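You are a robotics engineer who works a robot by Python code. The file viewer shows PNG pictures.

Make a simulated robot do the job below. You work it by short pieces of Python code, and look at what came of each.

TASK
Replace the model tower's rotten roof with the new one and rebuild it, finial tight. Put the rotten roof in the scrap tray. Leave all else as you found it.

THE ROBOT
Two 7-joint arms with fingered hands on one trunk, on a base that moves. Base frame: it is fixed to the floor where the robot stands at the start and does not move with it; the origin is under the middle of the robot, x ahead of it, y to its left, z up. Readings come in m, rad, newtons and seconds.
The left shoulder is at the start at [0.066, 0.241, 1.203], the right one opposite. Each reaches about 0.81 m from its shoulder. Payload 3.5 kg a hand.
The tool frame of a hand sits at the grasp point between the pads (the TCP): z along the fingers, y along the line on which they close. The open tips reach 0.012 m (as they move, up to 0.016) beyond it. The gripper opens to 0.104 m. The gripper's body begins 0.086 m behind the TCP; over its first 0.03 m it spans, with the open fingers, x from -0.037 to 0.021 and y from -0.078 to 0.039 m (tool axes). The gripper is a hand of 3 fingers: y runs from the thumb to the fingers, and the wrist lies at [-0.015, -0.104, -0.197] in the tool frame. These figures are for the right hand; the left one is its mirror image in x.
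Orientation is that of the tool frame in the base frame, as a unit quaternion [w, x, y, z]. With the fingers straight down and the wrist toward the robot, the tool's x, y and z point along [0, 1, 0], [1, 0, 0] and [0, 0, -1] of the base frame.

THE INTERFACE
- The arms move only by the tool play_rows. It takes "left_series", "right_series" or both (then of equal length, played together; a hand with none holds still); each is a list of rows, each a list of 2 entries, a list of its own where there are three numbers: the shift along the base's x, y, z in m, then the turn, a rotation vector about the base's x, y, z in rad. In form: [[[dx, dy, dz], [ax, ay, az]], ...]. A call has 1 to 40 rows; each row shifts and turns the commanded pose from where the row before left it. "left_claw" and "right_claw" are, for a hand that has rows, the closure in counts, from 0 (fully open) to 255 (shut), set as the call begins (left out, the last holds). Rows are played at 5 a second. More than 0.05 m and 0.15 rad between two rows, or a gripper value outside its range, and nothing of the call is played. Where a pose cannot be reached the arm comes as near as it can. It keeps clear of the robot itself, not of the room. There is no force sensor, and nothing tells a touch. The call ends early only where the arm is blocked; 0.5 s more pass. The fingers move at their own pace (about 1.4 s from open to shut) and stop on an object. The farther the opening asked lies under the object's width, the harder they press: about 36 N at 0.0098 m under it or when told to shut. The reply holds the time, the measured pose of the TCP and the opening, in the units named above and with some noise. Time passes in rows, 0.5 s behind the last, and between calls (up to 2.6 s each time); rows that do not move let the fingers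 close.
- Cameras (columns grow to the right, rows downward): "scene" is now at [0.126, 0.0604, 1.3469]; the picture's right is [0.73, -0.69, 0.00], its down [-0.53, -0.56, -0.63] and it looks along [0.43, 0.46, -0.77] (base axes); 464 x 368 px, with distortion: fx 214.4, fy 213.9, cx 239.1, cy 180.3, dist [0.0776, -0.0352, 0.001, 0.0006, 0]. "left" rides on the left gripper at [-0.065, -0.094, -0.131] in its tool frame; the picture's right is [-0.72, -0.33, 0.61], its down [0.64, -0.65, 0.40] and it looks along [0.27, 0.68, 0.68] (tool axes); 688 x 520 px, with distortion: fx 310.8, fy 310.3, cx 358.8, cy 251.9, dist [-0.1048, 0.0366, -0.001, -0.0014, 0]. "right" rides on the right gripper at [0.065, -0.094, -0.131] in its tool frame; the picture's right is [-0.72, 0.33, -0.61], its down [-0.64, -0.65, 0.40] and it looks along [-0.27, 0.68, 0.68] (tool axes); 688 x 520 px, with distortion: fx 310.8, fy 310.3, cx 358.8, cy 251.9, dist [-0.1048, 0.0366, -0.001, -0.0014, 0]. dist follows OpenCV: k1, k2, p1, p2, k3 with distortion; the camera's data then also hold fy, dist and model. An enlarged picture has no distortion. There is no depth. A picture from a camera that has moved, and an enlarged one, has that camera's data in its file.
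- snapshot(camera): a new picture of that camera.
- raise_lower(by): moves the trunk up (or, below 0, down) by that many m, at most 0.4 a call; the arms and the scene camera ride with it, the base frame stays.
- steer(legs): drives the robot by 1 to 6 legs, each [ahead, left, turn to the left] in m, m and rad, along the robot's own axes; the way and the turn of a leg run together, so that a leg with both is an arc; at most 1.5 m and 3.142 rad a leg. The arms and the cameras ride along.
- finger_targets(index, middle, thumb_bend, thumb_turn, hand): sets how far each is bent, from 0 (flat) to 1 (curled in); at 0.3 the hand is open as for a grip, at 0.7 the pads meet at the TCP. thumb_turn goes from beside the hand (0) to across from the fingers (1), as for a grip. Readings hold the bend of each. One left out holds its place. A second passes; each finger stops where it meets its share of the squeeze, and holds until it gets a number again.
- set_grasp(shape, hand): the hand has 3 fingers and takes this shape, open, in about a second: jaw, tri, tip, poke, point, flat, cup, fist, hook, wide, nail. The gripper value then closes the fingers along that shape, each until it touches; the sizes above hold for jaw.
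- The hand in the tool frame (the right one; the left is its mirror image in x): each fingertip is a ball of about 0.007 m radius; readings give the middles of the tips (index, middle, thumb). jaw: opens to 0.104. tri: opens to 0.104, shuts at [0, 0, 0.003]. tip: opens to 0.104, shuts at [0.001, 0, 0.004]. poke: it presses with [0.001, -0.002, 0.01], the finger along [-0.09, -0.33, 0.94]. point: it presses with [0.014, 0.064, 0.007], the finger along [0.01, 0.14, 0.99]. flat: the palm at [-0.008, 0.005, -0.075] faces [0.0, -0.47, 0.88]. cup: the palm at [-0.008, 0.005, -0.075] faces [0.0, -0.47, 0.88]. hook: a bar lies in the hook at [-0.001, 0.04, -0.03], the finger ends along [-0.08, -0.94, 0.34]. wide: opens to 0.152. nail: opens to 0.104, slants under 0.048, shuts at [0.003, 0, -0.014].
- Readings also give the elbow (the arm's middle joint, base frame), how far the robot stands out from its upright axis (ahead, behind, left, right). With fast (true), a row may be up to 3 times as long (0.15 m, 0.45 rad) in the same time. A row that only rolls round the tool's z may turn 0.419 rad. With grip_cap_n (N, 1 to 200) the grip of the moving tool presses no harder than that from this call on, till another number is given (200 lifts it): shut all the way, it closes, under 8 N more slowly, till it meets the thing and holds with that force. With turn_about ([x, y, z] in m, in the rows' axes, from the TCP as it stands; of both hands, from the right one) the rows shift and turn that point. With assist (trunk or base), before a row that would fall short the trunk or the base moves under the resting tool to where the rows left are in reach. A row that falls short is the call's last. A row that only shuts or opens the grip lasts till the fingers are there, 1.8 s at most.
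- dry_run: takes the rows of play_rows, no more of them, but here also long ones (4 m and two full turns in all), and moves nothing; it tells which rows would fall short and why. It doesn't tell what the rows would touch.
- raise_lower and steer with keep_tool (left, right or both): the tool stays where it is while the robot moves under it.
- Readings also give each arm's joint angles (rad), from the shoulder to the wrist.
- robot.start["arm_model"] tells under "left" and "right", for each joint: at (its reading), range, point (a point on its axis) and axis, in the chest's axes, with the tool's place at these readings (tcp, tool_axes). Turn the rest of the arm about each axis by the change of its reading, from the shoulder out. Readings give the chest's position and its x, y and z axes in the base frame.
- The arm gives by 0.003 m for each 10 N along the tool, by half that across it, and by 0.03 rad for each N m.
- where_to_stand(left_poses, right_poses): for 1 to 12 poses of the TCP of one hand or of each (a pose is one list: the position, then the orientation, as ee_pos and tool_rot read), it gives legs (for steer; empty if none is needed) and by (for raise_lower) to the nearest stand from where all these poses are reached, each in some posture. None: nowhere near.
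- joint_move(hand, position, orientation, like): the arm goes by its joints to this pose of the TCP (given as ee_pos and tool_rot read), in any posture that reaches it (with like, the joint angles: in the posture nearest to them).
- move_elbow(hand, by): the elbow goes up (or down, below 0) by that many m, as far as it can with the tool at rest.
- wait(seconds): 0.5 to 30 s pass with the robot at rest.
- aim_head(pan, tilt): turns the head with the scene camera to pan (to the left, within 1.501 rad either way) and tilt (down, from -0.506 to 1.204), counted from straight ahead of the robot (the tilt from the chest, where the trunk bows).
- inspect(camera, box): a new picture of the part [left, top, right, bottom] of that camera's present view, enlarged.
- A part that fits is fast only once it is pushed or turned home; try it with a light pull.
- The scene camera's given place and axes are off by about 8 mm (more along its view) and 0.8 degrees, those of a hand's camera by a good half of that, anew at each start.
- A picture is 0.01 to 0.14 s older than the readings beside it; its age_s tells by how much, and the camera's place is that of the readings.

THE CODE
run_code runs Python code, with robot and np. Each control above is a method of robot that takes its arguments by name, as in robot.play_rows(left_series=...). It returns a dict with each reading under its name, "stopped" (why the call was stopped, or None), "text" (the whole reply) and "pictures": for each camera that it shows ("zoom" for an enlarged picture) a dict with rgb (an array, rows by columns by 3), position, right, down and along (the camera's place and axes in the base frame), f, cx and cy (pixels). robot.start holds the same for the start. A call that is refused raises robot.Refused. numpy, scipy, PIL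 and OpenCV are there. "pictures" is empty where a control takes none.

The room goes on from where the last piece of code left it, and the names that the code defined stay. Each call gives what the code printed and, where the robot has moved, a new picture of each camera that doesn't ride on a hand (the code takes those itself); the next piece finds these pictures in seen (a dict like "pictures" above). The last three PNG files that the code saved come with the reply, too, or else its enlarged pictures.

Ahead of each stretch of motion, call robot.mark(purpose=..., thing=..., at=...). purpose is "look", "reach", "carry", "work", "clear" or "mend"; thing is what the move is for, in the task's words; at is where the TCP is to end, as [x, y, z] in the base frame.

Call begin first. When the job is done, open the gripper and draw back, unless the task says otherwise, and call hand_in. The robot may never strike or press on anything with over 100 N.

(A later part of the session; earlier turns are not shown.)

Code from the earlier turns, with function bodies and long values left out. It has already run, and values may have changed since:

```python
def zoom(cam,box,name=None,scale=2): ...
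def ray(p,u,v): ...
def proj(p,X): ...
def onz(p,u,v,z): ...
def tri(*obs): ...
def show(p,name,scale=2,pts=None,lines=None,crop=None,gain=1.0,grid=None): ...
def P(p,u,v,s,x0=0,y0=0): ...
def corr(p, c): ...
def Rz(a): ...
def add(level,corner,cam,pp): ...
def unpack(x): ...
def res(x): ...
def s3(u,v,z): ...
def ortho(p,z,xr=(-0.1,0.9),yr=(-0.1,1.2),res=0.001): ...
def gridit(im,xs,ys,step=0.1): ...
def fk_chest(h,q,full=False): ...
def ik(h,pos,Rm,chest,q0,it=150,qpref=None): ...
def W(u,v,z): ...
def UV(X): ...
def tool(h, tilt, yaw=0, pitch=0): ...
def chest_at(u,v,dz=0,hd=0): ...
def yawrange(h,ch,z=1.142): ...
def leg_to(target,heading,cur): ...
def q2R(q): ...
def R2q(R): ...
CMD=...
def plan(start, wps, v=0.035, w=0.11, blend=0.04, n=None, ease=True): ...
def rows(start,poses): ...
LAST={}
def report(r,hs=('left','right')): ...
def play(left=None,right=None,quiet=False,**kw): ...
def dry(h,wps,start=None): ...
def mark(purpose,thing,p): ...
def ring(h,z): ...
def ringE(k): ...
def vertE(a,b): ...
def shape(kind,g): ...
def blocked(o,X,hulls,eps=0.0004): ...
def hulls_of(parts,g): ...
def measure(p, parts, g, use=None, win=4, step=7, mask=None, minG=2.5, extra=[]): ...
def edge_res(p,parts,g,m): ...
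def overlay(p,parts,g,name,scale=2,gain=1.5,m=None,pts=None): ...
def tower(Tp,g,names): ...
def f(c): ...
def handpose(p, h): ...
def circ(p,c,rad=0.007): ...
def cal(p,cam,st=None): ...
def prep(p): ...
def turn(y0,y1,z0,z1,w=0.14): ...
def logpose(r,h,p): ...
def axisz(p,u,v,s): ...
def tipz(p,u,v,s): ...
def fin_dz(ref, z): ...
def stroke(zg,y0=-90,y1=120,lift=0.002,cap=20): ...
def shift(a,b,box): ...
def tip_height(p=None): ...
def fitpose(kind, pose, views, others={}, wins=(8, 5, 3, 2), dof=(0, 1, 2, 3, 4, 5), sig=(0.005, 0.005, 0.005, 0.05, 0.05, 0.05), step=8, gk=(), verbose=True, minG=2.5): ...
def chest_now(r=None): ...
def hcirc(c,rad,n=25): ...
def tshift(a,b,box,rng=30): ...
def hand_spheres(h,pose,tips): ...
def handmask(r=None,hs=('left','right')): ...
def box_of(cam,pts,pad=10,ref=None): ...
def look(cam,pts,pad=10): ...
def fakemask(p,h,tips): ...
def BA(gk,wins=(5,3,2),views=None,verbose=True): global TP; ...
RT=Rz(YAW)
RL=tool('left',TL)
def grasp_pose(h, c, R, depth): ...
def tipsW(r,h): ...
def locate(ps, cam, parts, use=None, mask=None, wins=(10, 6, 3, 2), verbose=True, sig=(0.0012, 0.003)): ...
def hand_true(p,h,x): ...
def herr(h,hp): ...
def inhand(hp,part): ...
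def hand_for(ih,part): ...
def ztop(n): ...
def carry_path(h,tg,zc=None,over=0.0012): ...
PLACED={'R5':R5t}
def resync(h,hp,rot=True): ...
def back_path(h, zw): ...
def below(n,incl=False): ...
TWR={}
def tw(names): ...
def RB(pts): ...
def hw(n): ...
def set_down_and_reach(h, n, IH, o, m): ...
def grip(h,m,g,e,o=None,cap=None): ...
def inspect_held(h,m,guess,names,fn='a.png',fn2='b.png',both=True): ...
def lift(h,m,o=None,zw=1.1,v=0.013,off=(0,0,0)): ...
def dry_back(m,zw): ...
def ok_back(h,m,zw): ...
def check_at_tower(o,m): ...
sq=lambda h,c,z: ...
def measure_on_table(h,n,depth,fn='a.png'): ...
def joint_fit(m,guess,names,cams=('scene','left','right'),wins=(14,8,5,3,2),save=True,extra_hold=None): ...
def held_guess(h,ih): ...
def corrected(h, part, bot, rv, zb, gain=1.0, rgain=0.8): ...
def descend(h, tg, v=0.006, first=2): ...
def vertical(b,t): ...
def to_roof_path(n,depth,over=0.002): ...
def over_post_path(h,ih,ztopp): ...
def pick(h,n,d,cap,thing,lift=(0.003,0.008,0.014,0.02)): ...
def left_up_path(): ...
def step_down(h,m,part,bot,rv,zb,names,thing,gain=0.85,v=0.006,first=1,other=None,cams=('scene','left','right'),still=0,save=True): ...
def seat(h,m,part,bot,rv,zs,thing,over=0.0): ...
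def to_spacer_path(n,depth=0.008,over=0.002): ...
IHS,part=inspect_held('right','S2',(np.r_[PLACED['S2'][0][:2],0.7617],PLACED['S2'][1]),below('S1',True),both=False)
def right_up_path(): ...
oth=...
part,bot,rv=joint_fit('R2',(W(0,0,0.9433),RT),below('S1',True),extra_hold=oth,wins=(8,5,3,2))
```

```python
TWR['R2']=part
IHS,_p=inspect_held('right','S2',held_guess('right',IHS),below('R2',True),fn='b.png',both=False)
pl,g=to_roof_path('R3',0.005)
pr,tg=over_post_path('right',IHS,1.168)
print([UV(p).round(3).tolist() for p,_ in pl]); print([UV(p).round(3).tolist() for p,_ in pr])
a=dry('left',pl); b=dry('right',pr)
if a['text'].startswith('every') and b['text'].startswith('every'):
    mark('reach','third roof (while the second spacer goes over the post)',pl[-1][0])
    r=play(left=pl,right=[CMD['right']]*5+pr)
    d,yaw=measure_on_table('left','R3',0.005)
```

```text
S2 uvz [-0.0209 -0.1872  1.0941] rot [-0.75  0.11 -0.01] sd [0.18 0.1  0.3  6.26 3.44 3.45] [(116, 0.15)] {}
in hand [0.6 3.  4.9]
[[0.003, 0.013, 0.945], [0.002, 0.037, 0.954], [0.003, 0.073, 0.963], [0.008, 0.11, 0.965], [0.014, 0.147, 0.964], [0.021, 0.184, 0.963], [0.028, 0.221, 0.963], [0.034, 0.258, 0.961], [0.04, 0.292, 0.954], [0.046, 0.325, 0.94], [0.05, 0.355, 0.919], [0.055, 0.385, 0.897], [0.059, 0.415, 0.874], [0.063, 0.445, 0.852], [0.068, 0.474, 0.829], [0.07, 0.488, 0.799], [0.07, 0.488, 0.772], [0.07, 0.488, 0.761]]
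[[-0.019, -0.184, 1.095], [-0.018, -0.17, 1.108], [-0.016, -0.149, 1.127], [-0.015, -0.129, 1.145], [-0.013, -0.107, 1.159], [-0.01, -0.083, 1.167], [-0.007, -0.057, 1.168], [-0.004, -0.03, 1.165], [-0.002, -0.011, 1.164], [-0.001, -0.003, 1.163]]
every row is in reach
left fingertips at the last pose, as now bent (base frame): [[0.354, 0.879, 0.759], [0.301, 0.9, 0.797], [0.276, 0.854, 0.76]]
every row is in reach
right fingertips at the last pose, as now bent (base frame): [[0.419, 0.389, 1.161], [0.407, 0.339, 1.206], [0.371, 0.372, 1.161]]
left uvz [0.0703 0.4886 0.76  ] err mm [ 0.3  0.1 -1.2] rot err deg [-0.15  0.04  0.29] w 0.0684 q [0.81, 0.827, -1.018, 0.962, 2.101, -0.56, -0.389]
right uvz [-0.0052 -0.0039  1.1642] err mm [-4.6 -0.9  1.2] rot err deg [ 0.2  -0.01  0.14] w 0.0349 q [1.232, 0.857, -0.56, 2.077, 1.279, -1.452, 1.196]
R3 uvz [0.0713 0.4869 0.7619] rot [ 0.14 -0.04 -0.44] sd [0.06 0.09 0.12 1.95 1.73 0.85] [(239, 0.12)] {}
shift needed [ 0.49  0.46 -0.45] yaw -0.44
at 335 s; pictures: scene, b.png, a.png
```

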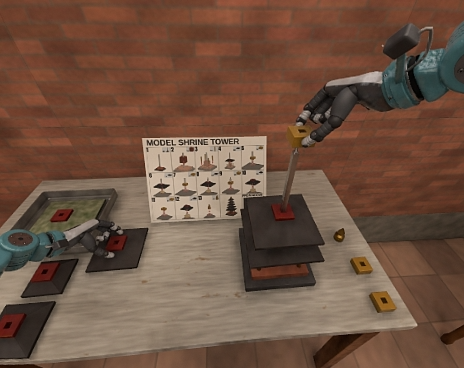

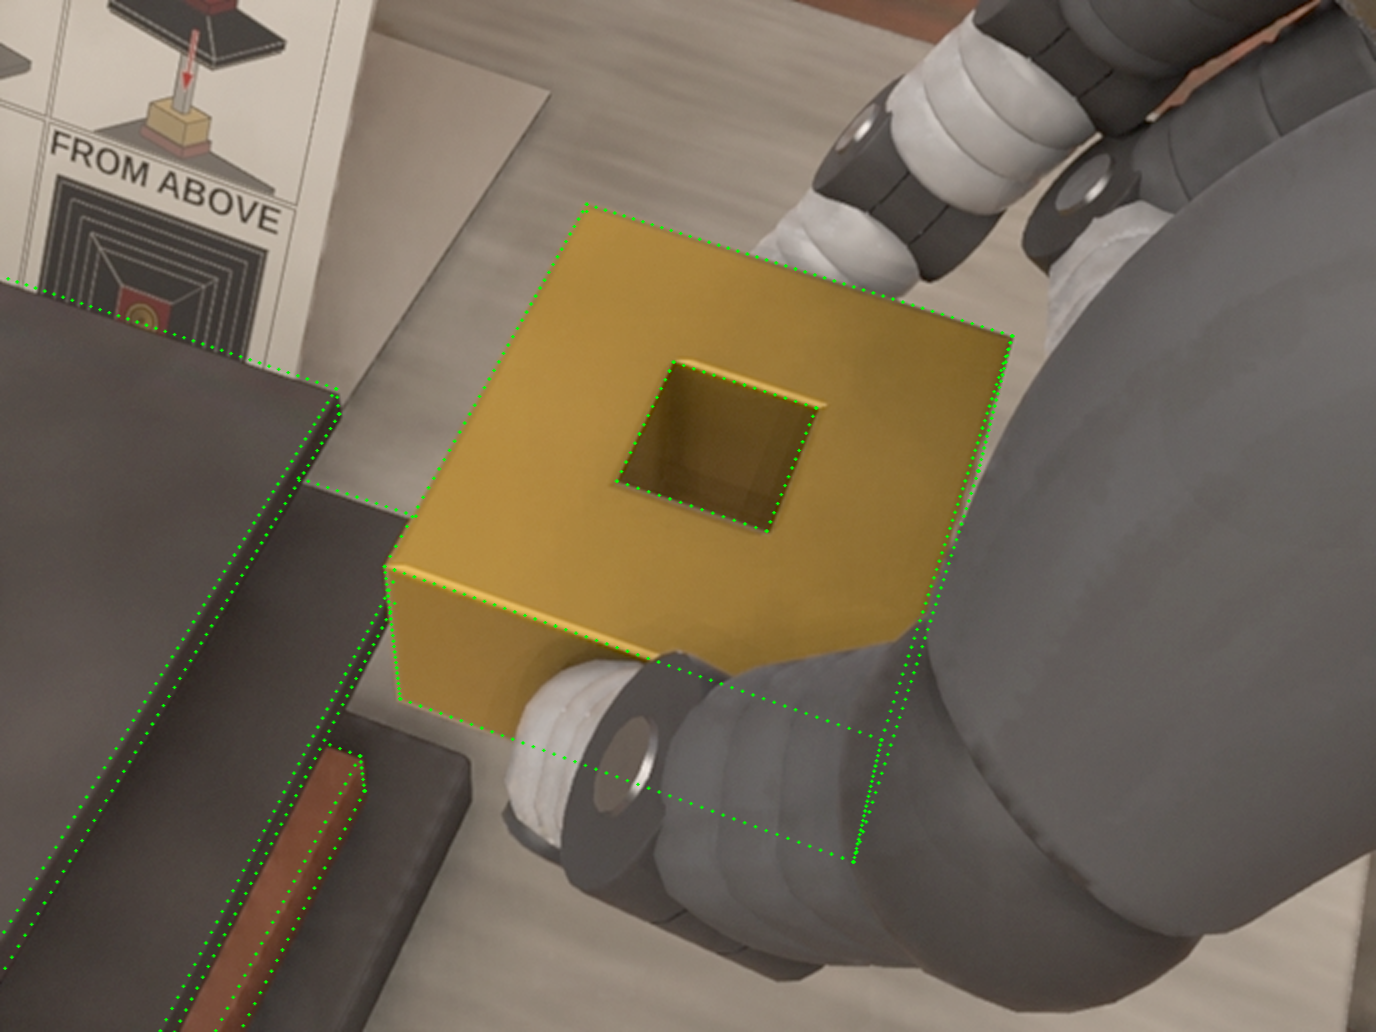

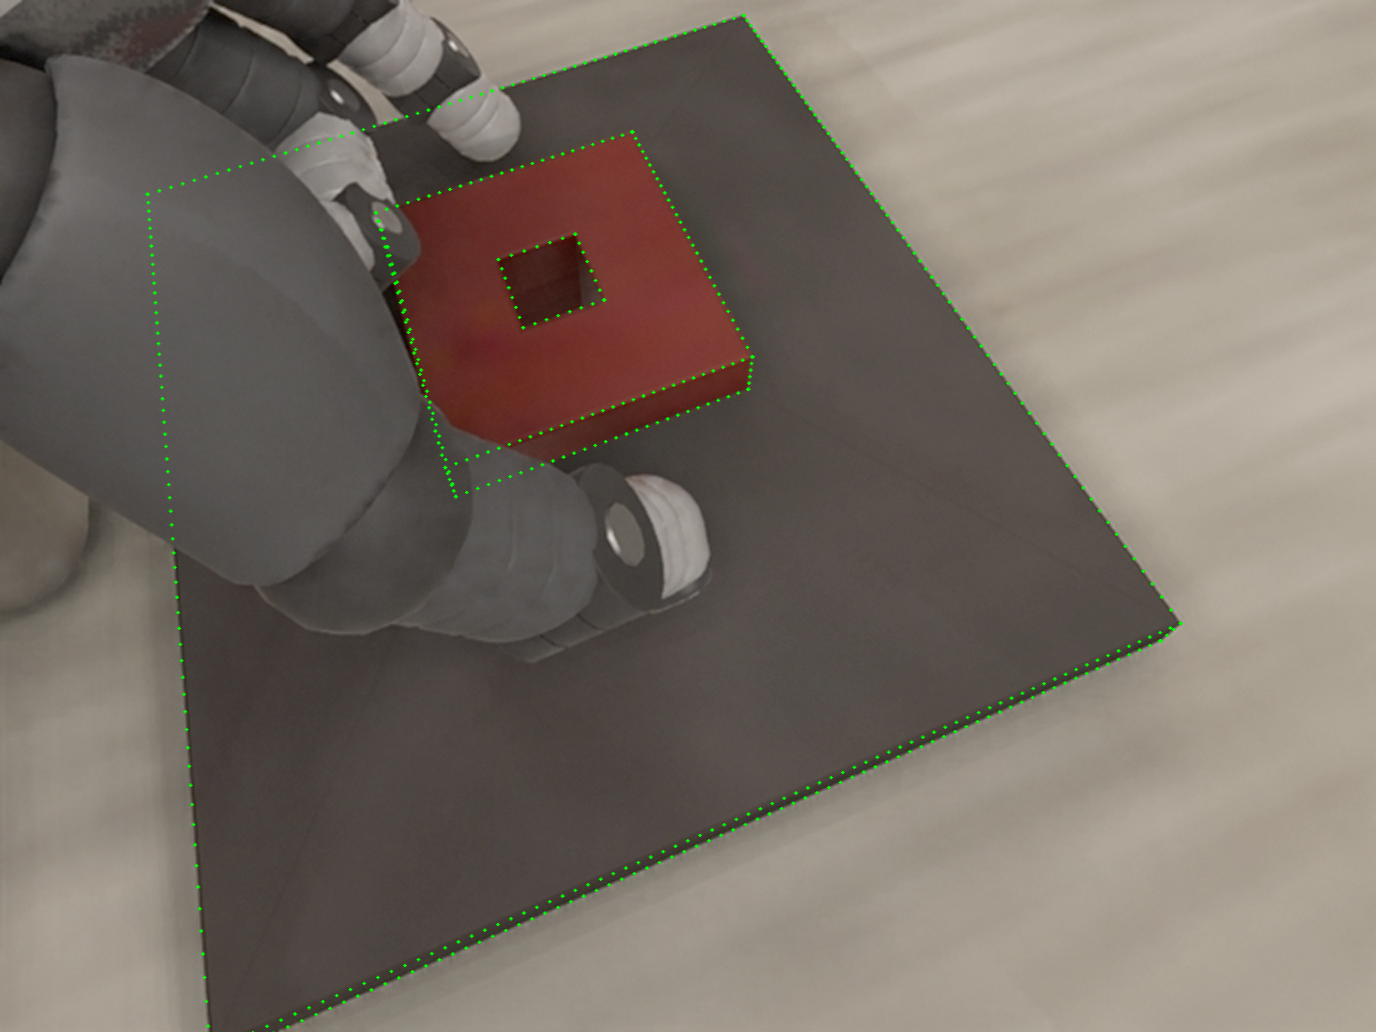

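```python
g=pick('left','R3',d,17,'third roof')
IHL,part=inspect_held('left','R3',(PLACED['R3'][0]+[0,0,0.02],PLACED['R3'][1]),below('R2',True),both=False)
WAITL=W(-0.02,0.22,1.11)
def left_up_path():
    a,R=CMD['left']; A=UV(a)
    wps=[(a+[0,0,0.07],R),(W(min(A[0]*0.6,0.0),A[1]*0.5+0.13,1.0),RL),(WAITL,RL)]
    return plan(CMD['left'],wps,v=0.03,blend=0.07)
pl=left_up_path(); print([UV(p).round(3).tolist() for p,_ in pl])
rr=dry('left',pl+[(W(-0.01,0.18,1.19),RL),(W(0,0,1.19),RL),(W(0,0,1.08),RL),(W(0,0,ztop('R3')),RL)])
```

```text
left uvz [0.0716 0.4888 0.7613] err mm [ 1.2 -0.2  0.5] rot err deg [-0.06  0.1   0.27] w 0.0412 q [0.812, 0.831, -1.021, 0.969, 2.096, -0.559, -0.379]
left uvz [0.0704 0.489  0.7802] err mm [-0.   0.1 -0.6] rot err deg [-0.06  0.1   0.27] w 0.0406 q [0.833, 0.89, -1.049, 1.063, 2.056, -0.545, -0.284]
R3 uvz [0.0699 0.4867 0.7804] rot [0.07 0.24 0.24] sd [0.07 0.09 0.11 1.91 1.84 0.88] [(226, 0.12)] {}
in hand [-0.6 -1.1 -0.1]
[[0.07, 0.489, 0.789], [0.07, 0.489, 0.81], [0.069, 0.487, 0.838], [0.064, 0.478, 0.862], [0.055, 0.463, 0.884], [0.044, 0.447, 0.906], [0.034, 0.43, 0.927], [0.024, 0.414, 0.949], [0.015, 0.397, 0.97], [0.007, 0.378, 0.99], [0.001, 0.358, 1.009], [-0.004, 0.336, 1.026], [-0.008, 0.313, 1.043], [-0.011, 0.29, 1.06], [-0.014, 0.267, 1.077], [-0.017, 0.243, 1.093], [-0.019, 0.227, 1.105], [-0.02, 0.22, 1.11]]
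every row is in reach
left fingertips at the last pose, as now bent (base frame): [[0.423, 0.388, 1.002], [0.382, 0.42, 1.049], [0.368, 0.371, 1.003]]
at 339 s; pictures: scene, a.png
```

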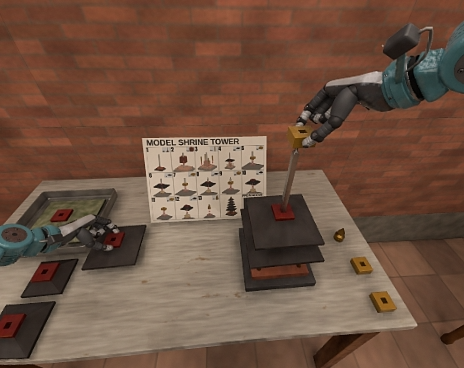

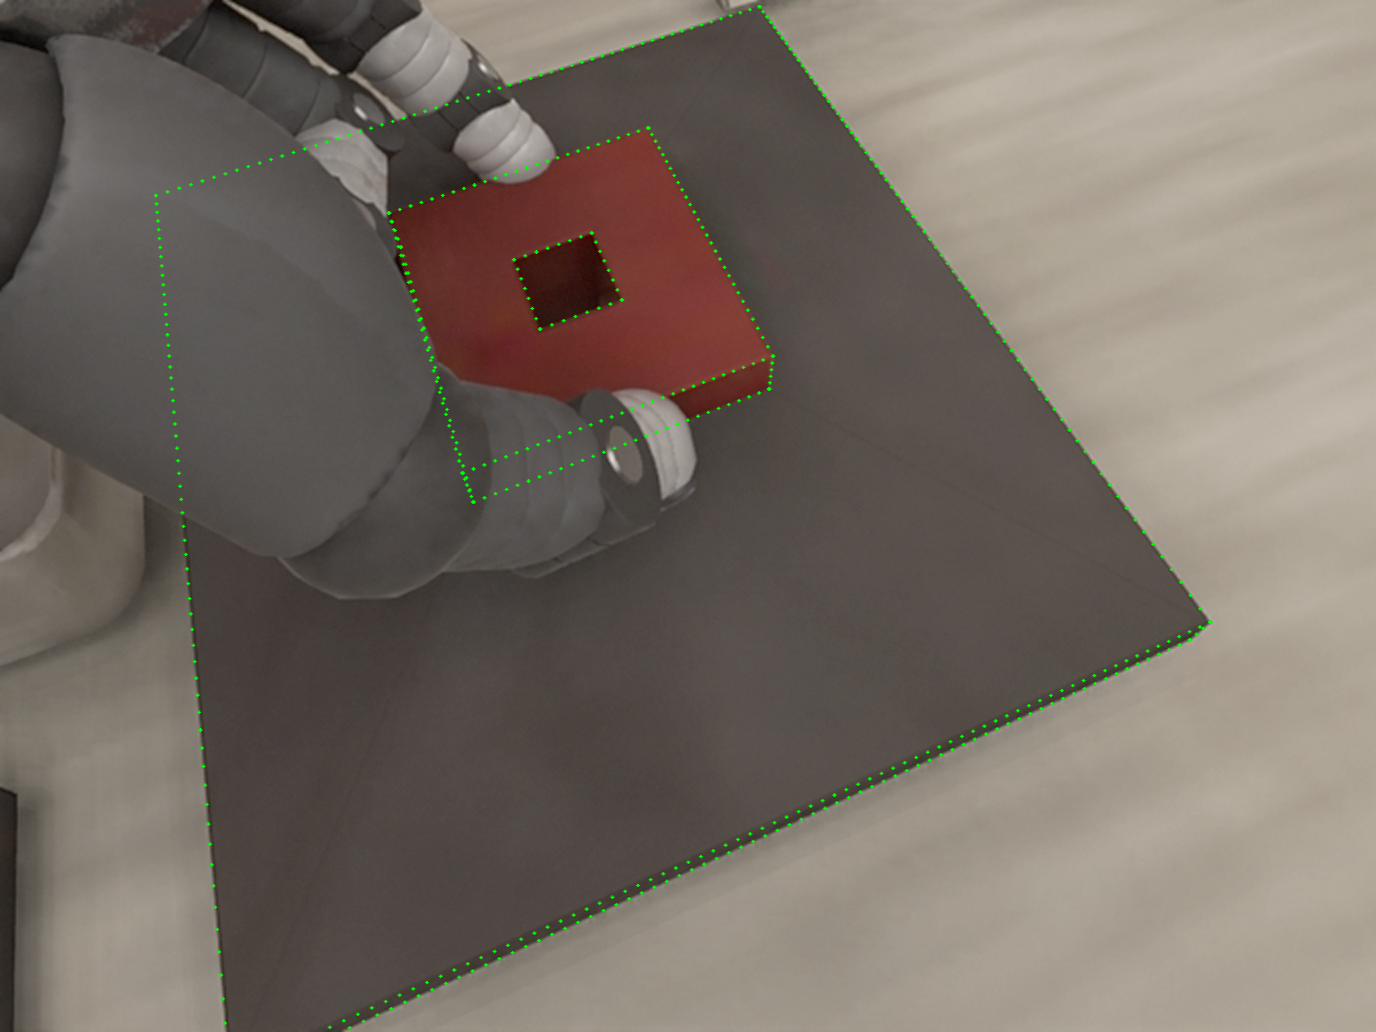

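```python
mark('carry','third roof',WAITL)
r=play(left=pl); report(r,['right'])
oth={'R3':held_guess('left',IHL)}
def now_guess(h,ih):
    r=LAST['r']; p=np.array(r[h+'_ee_pos']); return (p+CMD[h][1]@ih[0],CMD[h][1]@ih[1])
def arm_err(h): return RT.T@(np.array(LAST['r'][h+'_ee_pos'])-CMD[h][0])
part,bot,rv=joint_fit('S2',now_guess('right',IHS),below('R2',True),extra_hold=oth)
```

```text
left uvz [-0.0209  0.2205  1.1136] err mm [-0.9  0.5  3.6] rot err deg [ 0.21  0.04 -0.07] w 0.0407 q [1.536, 0.824, -1.162, 2.185, 1.101, -1.204, 1.578]
right uvz [-0.0048 -0.0039  1.1639] err mm [-4.2 -0.9  0.9] rot err deg [ 0.2  -0.01  0.14] w 0.0348 q [1.23, 0.859, -0.56, 2.077, 1.278, -1.45, 1.194]
S2 top [-0.0042 -0.0017  1.1691] hole bottom [-0.0042 -0.0016  1.1474] rot [ 0.3   0.13 -0.29] sd [0.09 0.07 0.11 1.9  1.95 1.85]
  fit [('scene', 135, 0.4), ('scene', 390, 0.29), ('left', 139, 0.41), ('left', 317, 0.26), ('right', 139, 0.14), ('right', 308, 0.26)] {'scene': [-0.1, -0.1, -0.1], 'left': [-0.4, 0.8, 0.4], 'right': [0.0, 1.2, -1.5]}
at 343 s; pictures: scene, a.png, b.png, c.png
```

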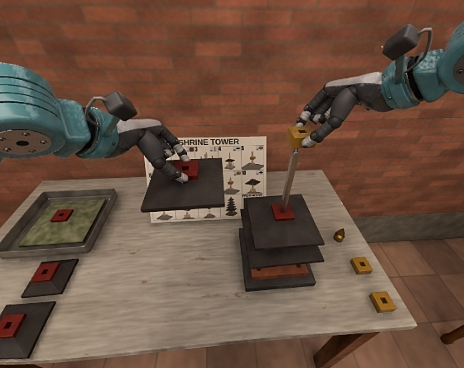

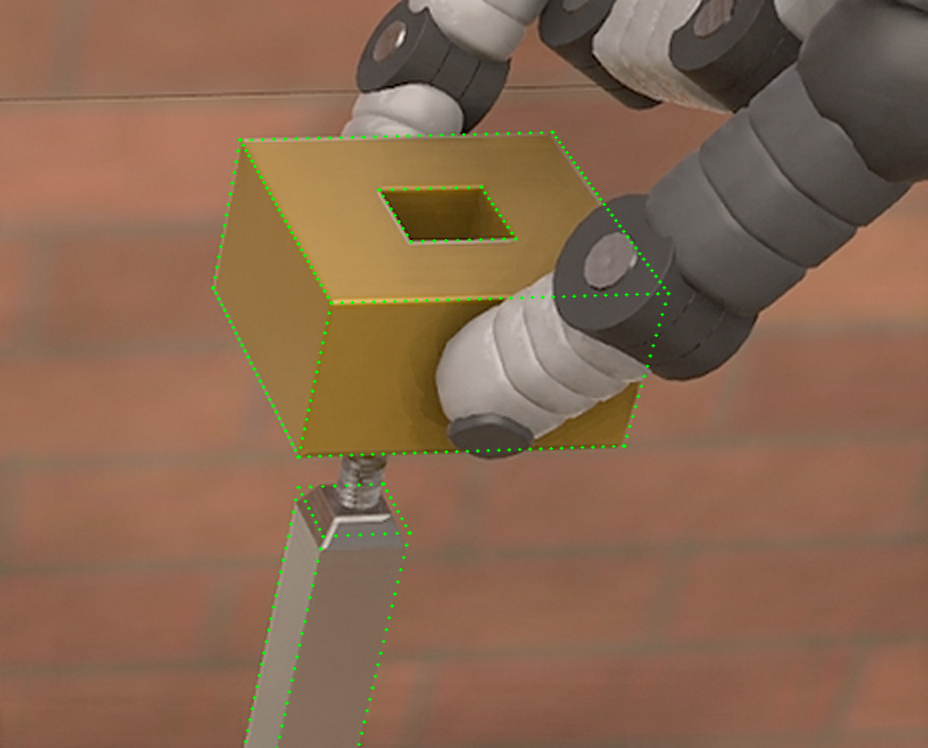

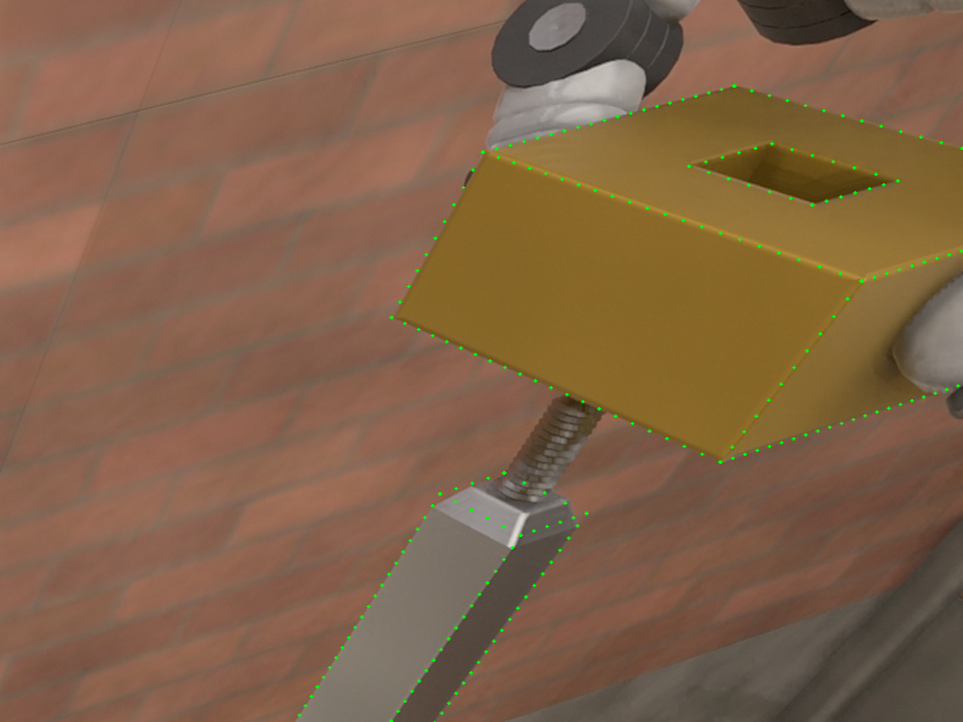

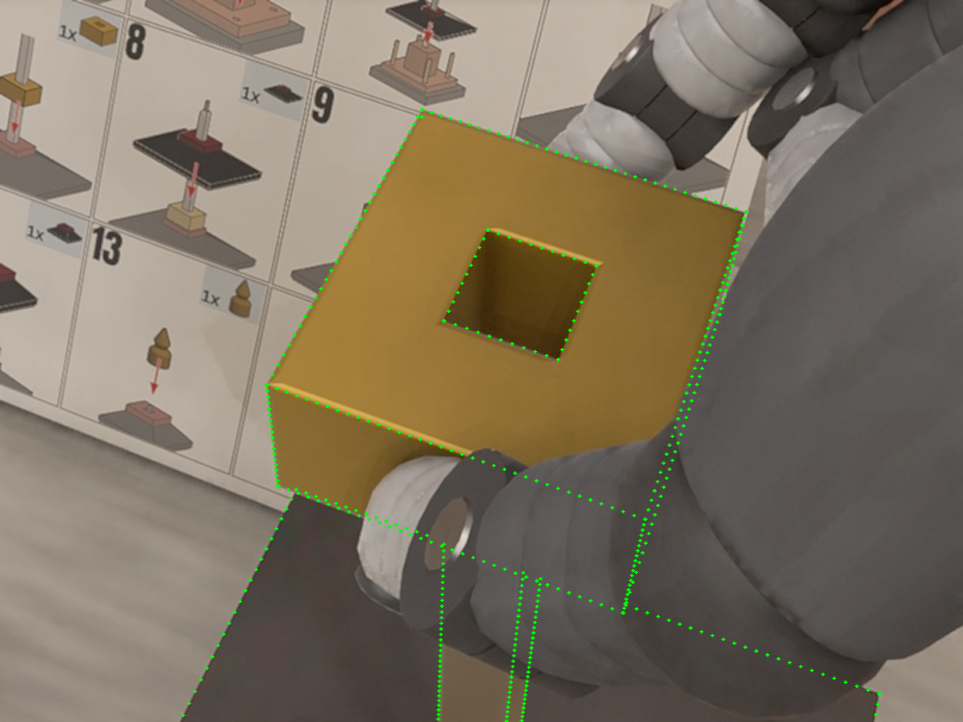

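```python
def step_down(h,m,part,bot,rv,zb,names,thing,gain=0.85,v=0.006,first=1,other=None,cams=('scene','left','right'),still=0,save=True):
    tg=corrected(h,part,bot,rv,zb,gain); mark('carry',thing,tg[0])
    p0=(np.array(LAST['r'][h+'_ee_pos']),CMD[h][1]); ih=inhand(p0,part)
    ps=descend(h,tg,v,first); r=play(**{h:ps+[ps[-1]]*still})
    return joint_fit(m,now_guess(h,ih),names,extra_hold=other,cams=cams,save=save)
part,bot,rv=step_down('right','S2',part,bot,rv,1.127,below('R2',True),'second spacer',gain=0.45,other=oth)
```

```text
right uvz [ 0.0013 -0.0029  1.1441] err mm [ 0.1 -0.8  1.4] rot err deg [-0.11 -0.13 -0.19] w 0.0348 q [1.176, 0.866, -0.572, 2.091, 1.237, -1.408, 1.183]
S2 top [-0.0007 -0.0002  1.1494] hole bottom [-0.0007 -0.0001  1.1277] rot [ 0.2   0.01 -0.19] sd [0.08 0.07 0.11 1.6  1.74 1.56]
  fit [('scene', 147, 0.4), ('scene', 391, 0.28), ('left', 151, 0.4), ('left', 319, 0.29), ('right', 137, 0.22), ('right', 299, 0.3)] {'scene': [-0.2, -0.1, -0.2], 'left': [-0.4, 0.6, 0.5], 'right': [1.0, 1.1, -0.4]}
at 345 s; pictures: scene, a.png, b.png, c.png
```

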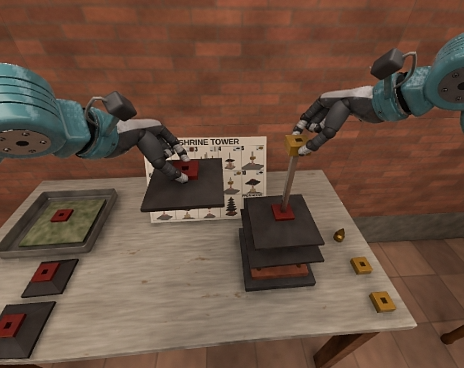

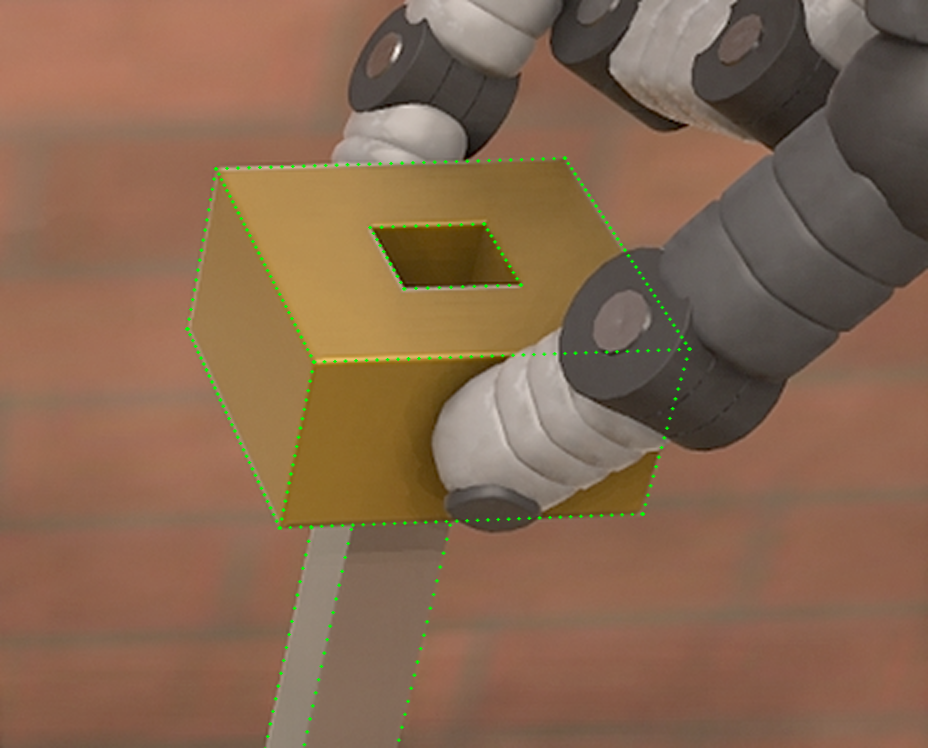

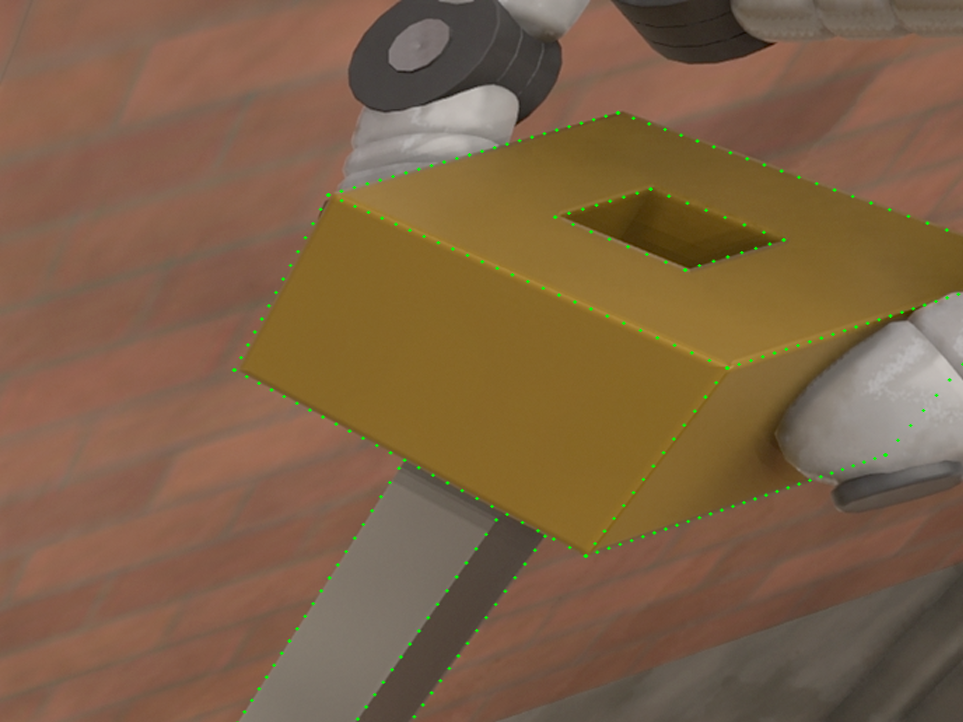

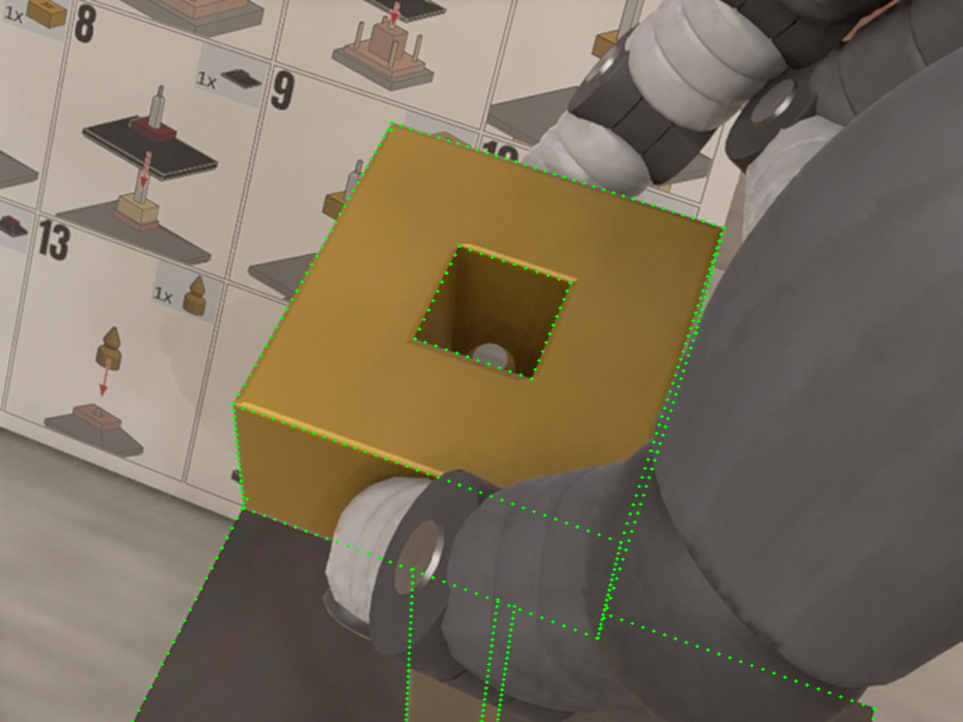

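```python
def thread_and_slide(h,m,part,bot,rv,zs,names,thing,other,z1=1.109,gain=0.7,vs=0.015):
    part,bot,rv=step_down(h,m,part,bot,rv,z1,names,thing,gain=gain,v=0.004,other=other)
    if abs(bot[2]-z1)<0.002 and np.abs(bot[:2]).max()<0.0013 and np.abs(np.degrees(rv)).max()<2.5 and not LAST['r']['stopped']:
        part,bot,rv=step_down(h,m,part,bot,rv,zs+0.0045,names,thing,gain=0.4,v=vs,first=3,other=other)
    else: print('NOT CONTINUED')
    return part,bot,rv
part,bot,rv=thread_and_slide('right','S2',part,bot,rv,0.9433,below('R2',True),'second spacer',oth)
```

```text
right uvz [ 0.0016 -0.0037  1.1247] err mm [-0.2 -1.7  0.7] rot err deg [ 0.14 -0.06 -0.32] w 0.035 q [1.121, 0.88, -0.576, 2.105, 1.21, -1.365, 1.173]
S2 top [ 0.     -0.0011  1.1305] hole bottom [ 0.0002 -0.0005  1.1089] rot [ 1.66 -0.64  0.9 ] sd [0.07 0.07 0.11 1.55 1.67 1.43]
  fit [('scene', 150, 0.35), ('scene', 392, 0.28), ('left', 172, 0.4), ('left', 317, 0.29), ('right', 154, 0.16), ('right', 304, 0.26)] {'scene': [-0.2, -0.1, -0.1], 'left': [-0.3, 0.6, 0.5], 'right': [0.4, 0.1, -0.3]}
right uvz [ 0.0028 -0.0021  0.9633] err mm [ 1.  -0.6  0.3] rot err deg [ 0.16 -0.46 -0.15] w 0.0342 q [0.721, 0.906, -0.675, 2.086, 0.902, -1.019, 1.103]
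S2 top [ 0.0005 -0.0005  0.9694] hole bottom [ 0.0007 -0.0008  0.9477] rot [-0.77 -0.43 -0.37] sd [0.04 0.03 0.07 2.44 2.02 1.66]
  fit [('scene', 239, 0.52), ('scene', 381, 0.3), ('left', 275, 0.32), ('left', 313, 0.33), ('right', 183, 0.24), ('right', 261, 0.19)] {'scene': [-0.2, -0.1, -0.1], 'left': [-0.3, 0.4, 0.3], 'right': [0.0, -0.1, -1.3]}
at 350 s; pictures: scene, a.png, b.png, c.png
```

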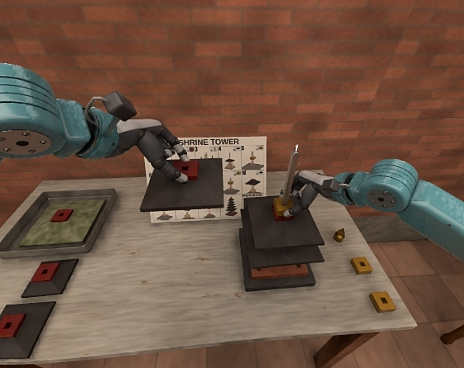

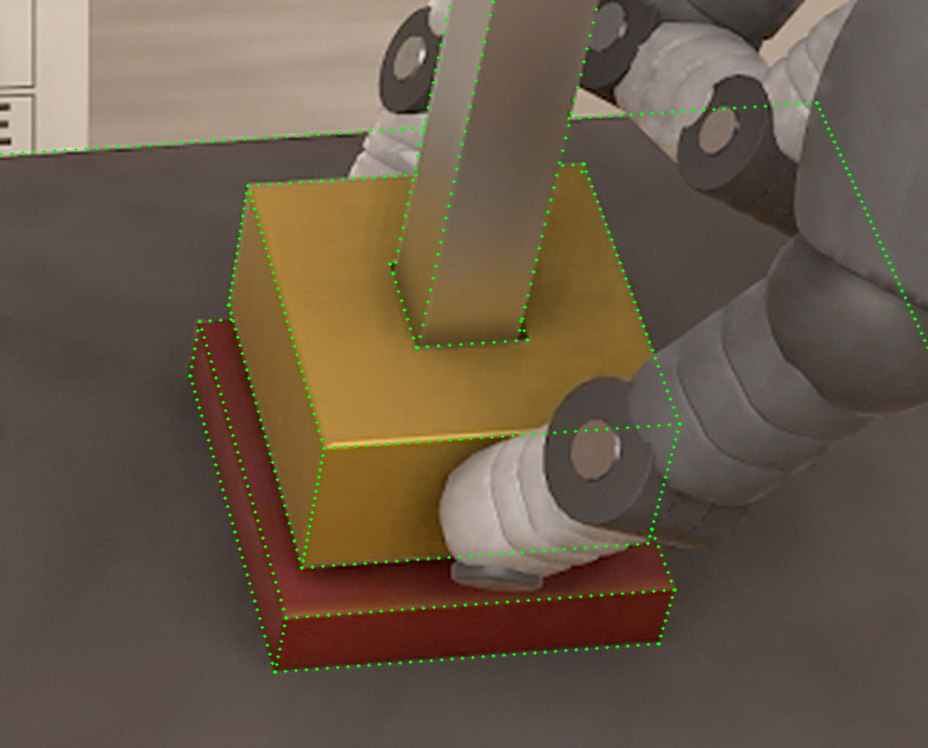

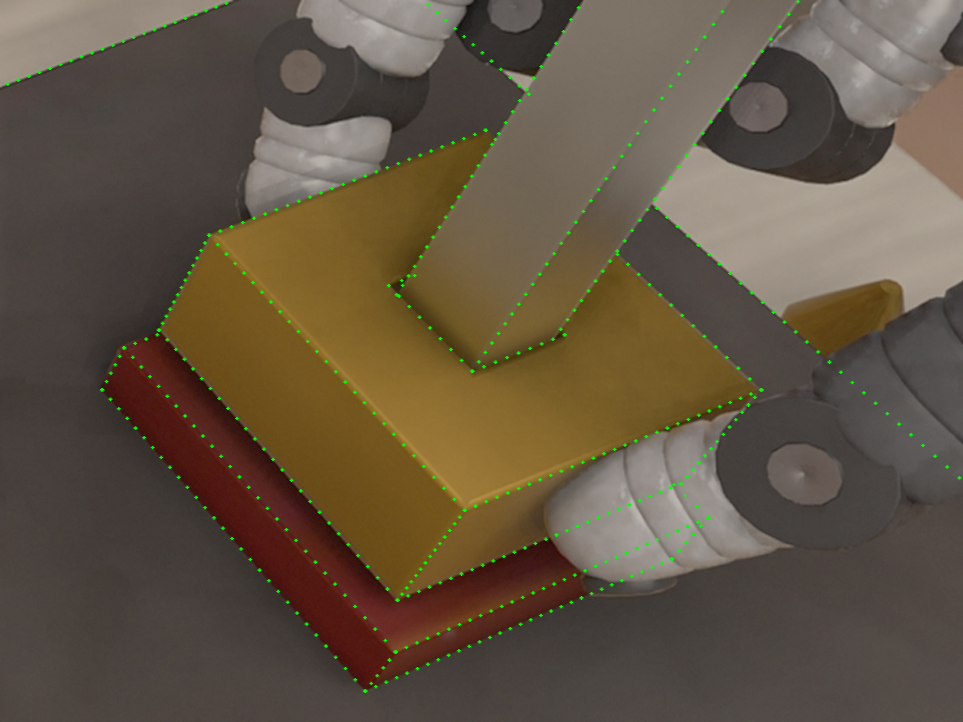

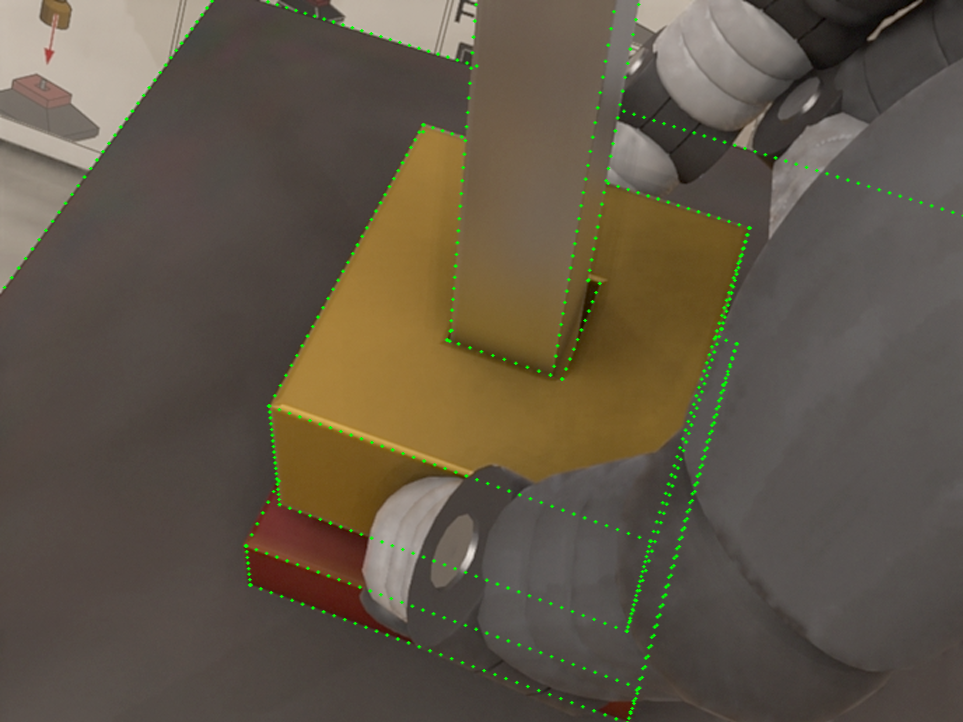

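```python
r=seat('right','S2',part,bot,rv,0.9433,'second spacer',0.0003)
part,bot,rv=joint_fit('S2',(W(0,0,0.9650),RT),below('R2',True),extra_hold=oth,wins=(8,5,3,2))
if abs(bot[2]-0.9433)<0.001:
    TWR['S2']=part
    pr,g=to_spacer_path('S3'); print([UV(p).round(3).tolist() for p,_ in pr])
    rr=dry('right',pr)
    if rr['text'].startswith('every'):
        mark('reach','third spacer',pr[-1][0]); r=play(right=pr)
        d,yaw=measure_on_table('right','S3',0.008,fn='c.png')
```

```text
right uvz [ 0.0013 -0.0018  0.9592] err mm [-0.4 -0.5  0.9] rot err deg [-0.29 -0.09 -0.49] w 0.0346 q [0.738, 0.915, -0.703, 2.082, 0.906, -1.009, 1.117]
S2 top [0.     0.0008 0.9652] hole bottom [-0.      0.0007  0.9435] rot [-0.09  0.1  -0.21] sd [0.03 0.03 0.07 2.24 1.67 1.36]
  fit [('scene', 221, 0.37), ('scene', 369, 0.27), ('left', 288, 0.35), ('left', 318, 0.28), ('right', 178, 0.26), ('right', 260, 0.21)] {'scene': [-0.1, -0.1, -0.2], 'left': [-0.1, 0.4, 0.2], 'right': [0.1, 0.5, -0.9]}
[[0.002, -0.012, 0.961], [0.001, -0.038, 0.967], [-0.007, -0.072, 0.971], [-0.027, -0.104, 0.969], [-0.048, -0.134, 0.963], [-0.067, -0.16, 0.949], [-0.084, -0.181, 0.925], [-0.101, -0.2, 0.897], [-0.118, -0.22, 0.869], [-0.134, -0.239, 0.84], [-0.149, -0.255, 0.811], [-0.154, -0.262, 0.776], [-0.154, -0.262, 0.75], [-0.154, -0.262, 0.739]]
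every row is in reach
right fingertips at the last pose, as now bent (base frame): [[0.362, 0.098, 0.736], [0.336, 0.051, 0.774], [0.295, 0.075, 0.736]]
right uvz [-0.1546 -0.262   0.7389] err mm [-0.5 -0.2  0.3] rot err deg [ 0.28 -0.22 -0.27] w 0.057 q [-0.337, 0.754, 0.276, 1.491, 1.754, -0.869, -0.529]
S3 uvz [-0.1536 -0.2596  0.7422] rot [-0.13  0.03 -0.34] sd [0.18 0.09 0.31 6.01 3.31 3.63] [(118, 0.25)] {}
shift needed [ 1.02 -0.48 -3.17] yaw -0.34
at 356 s; pictures: scene, a.png, b.png, c.png
```

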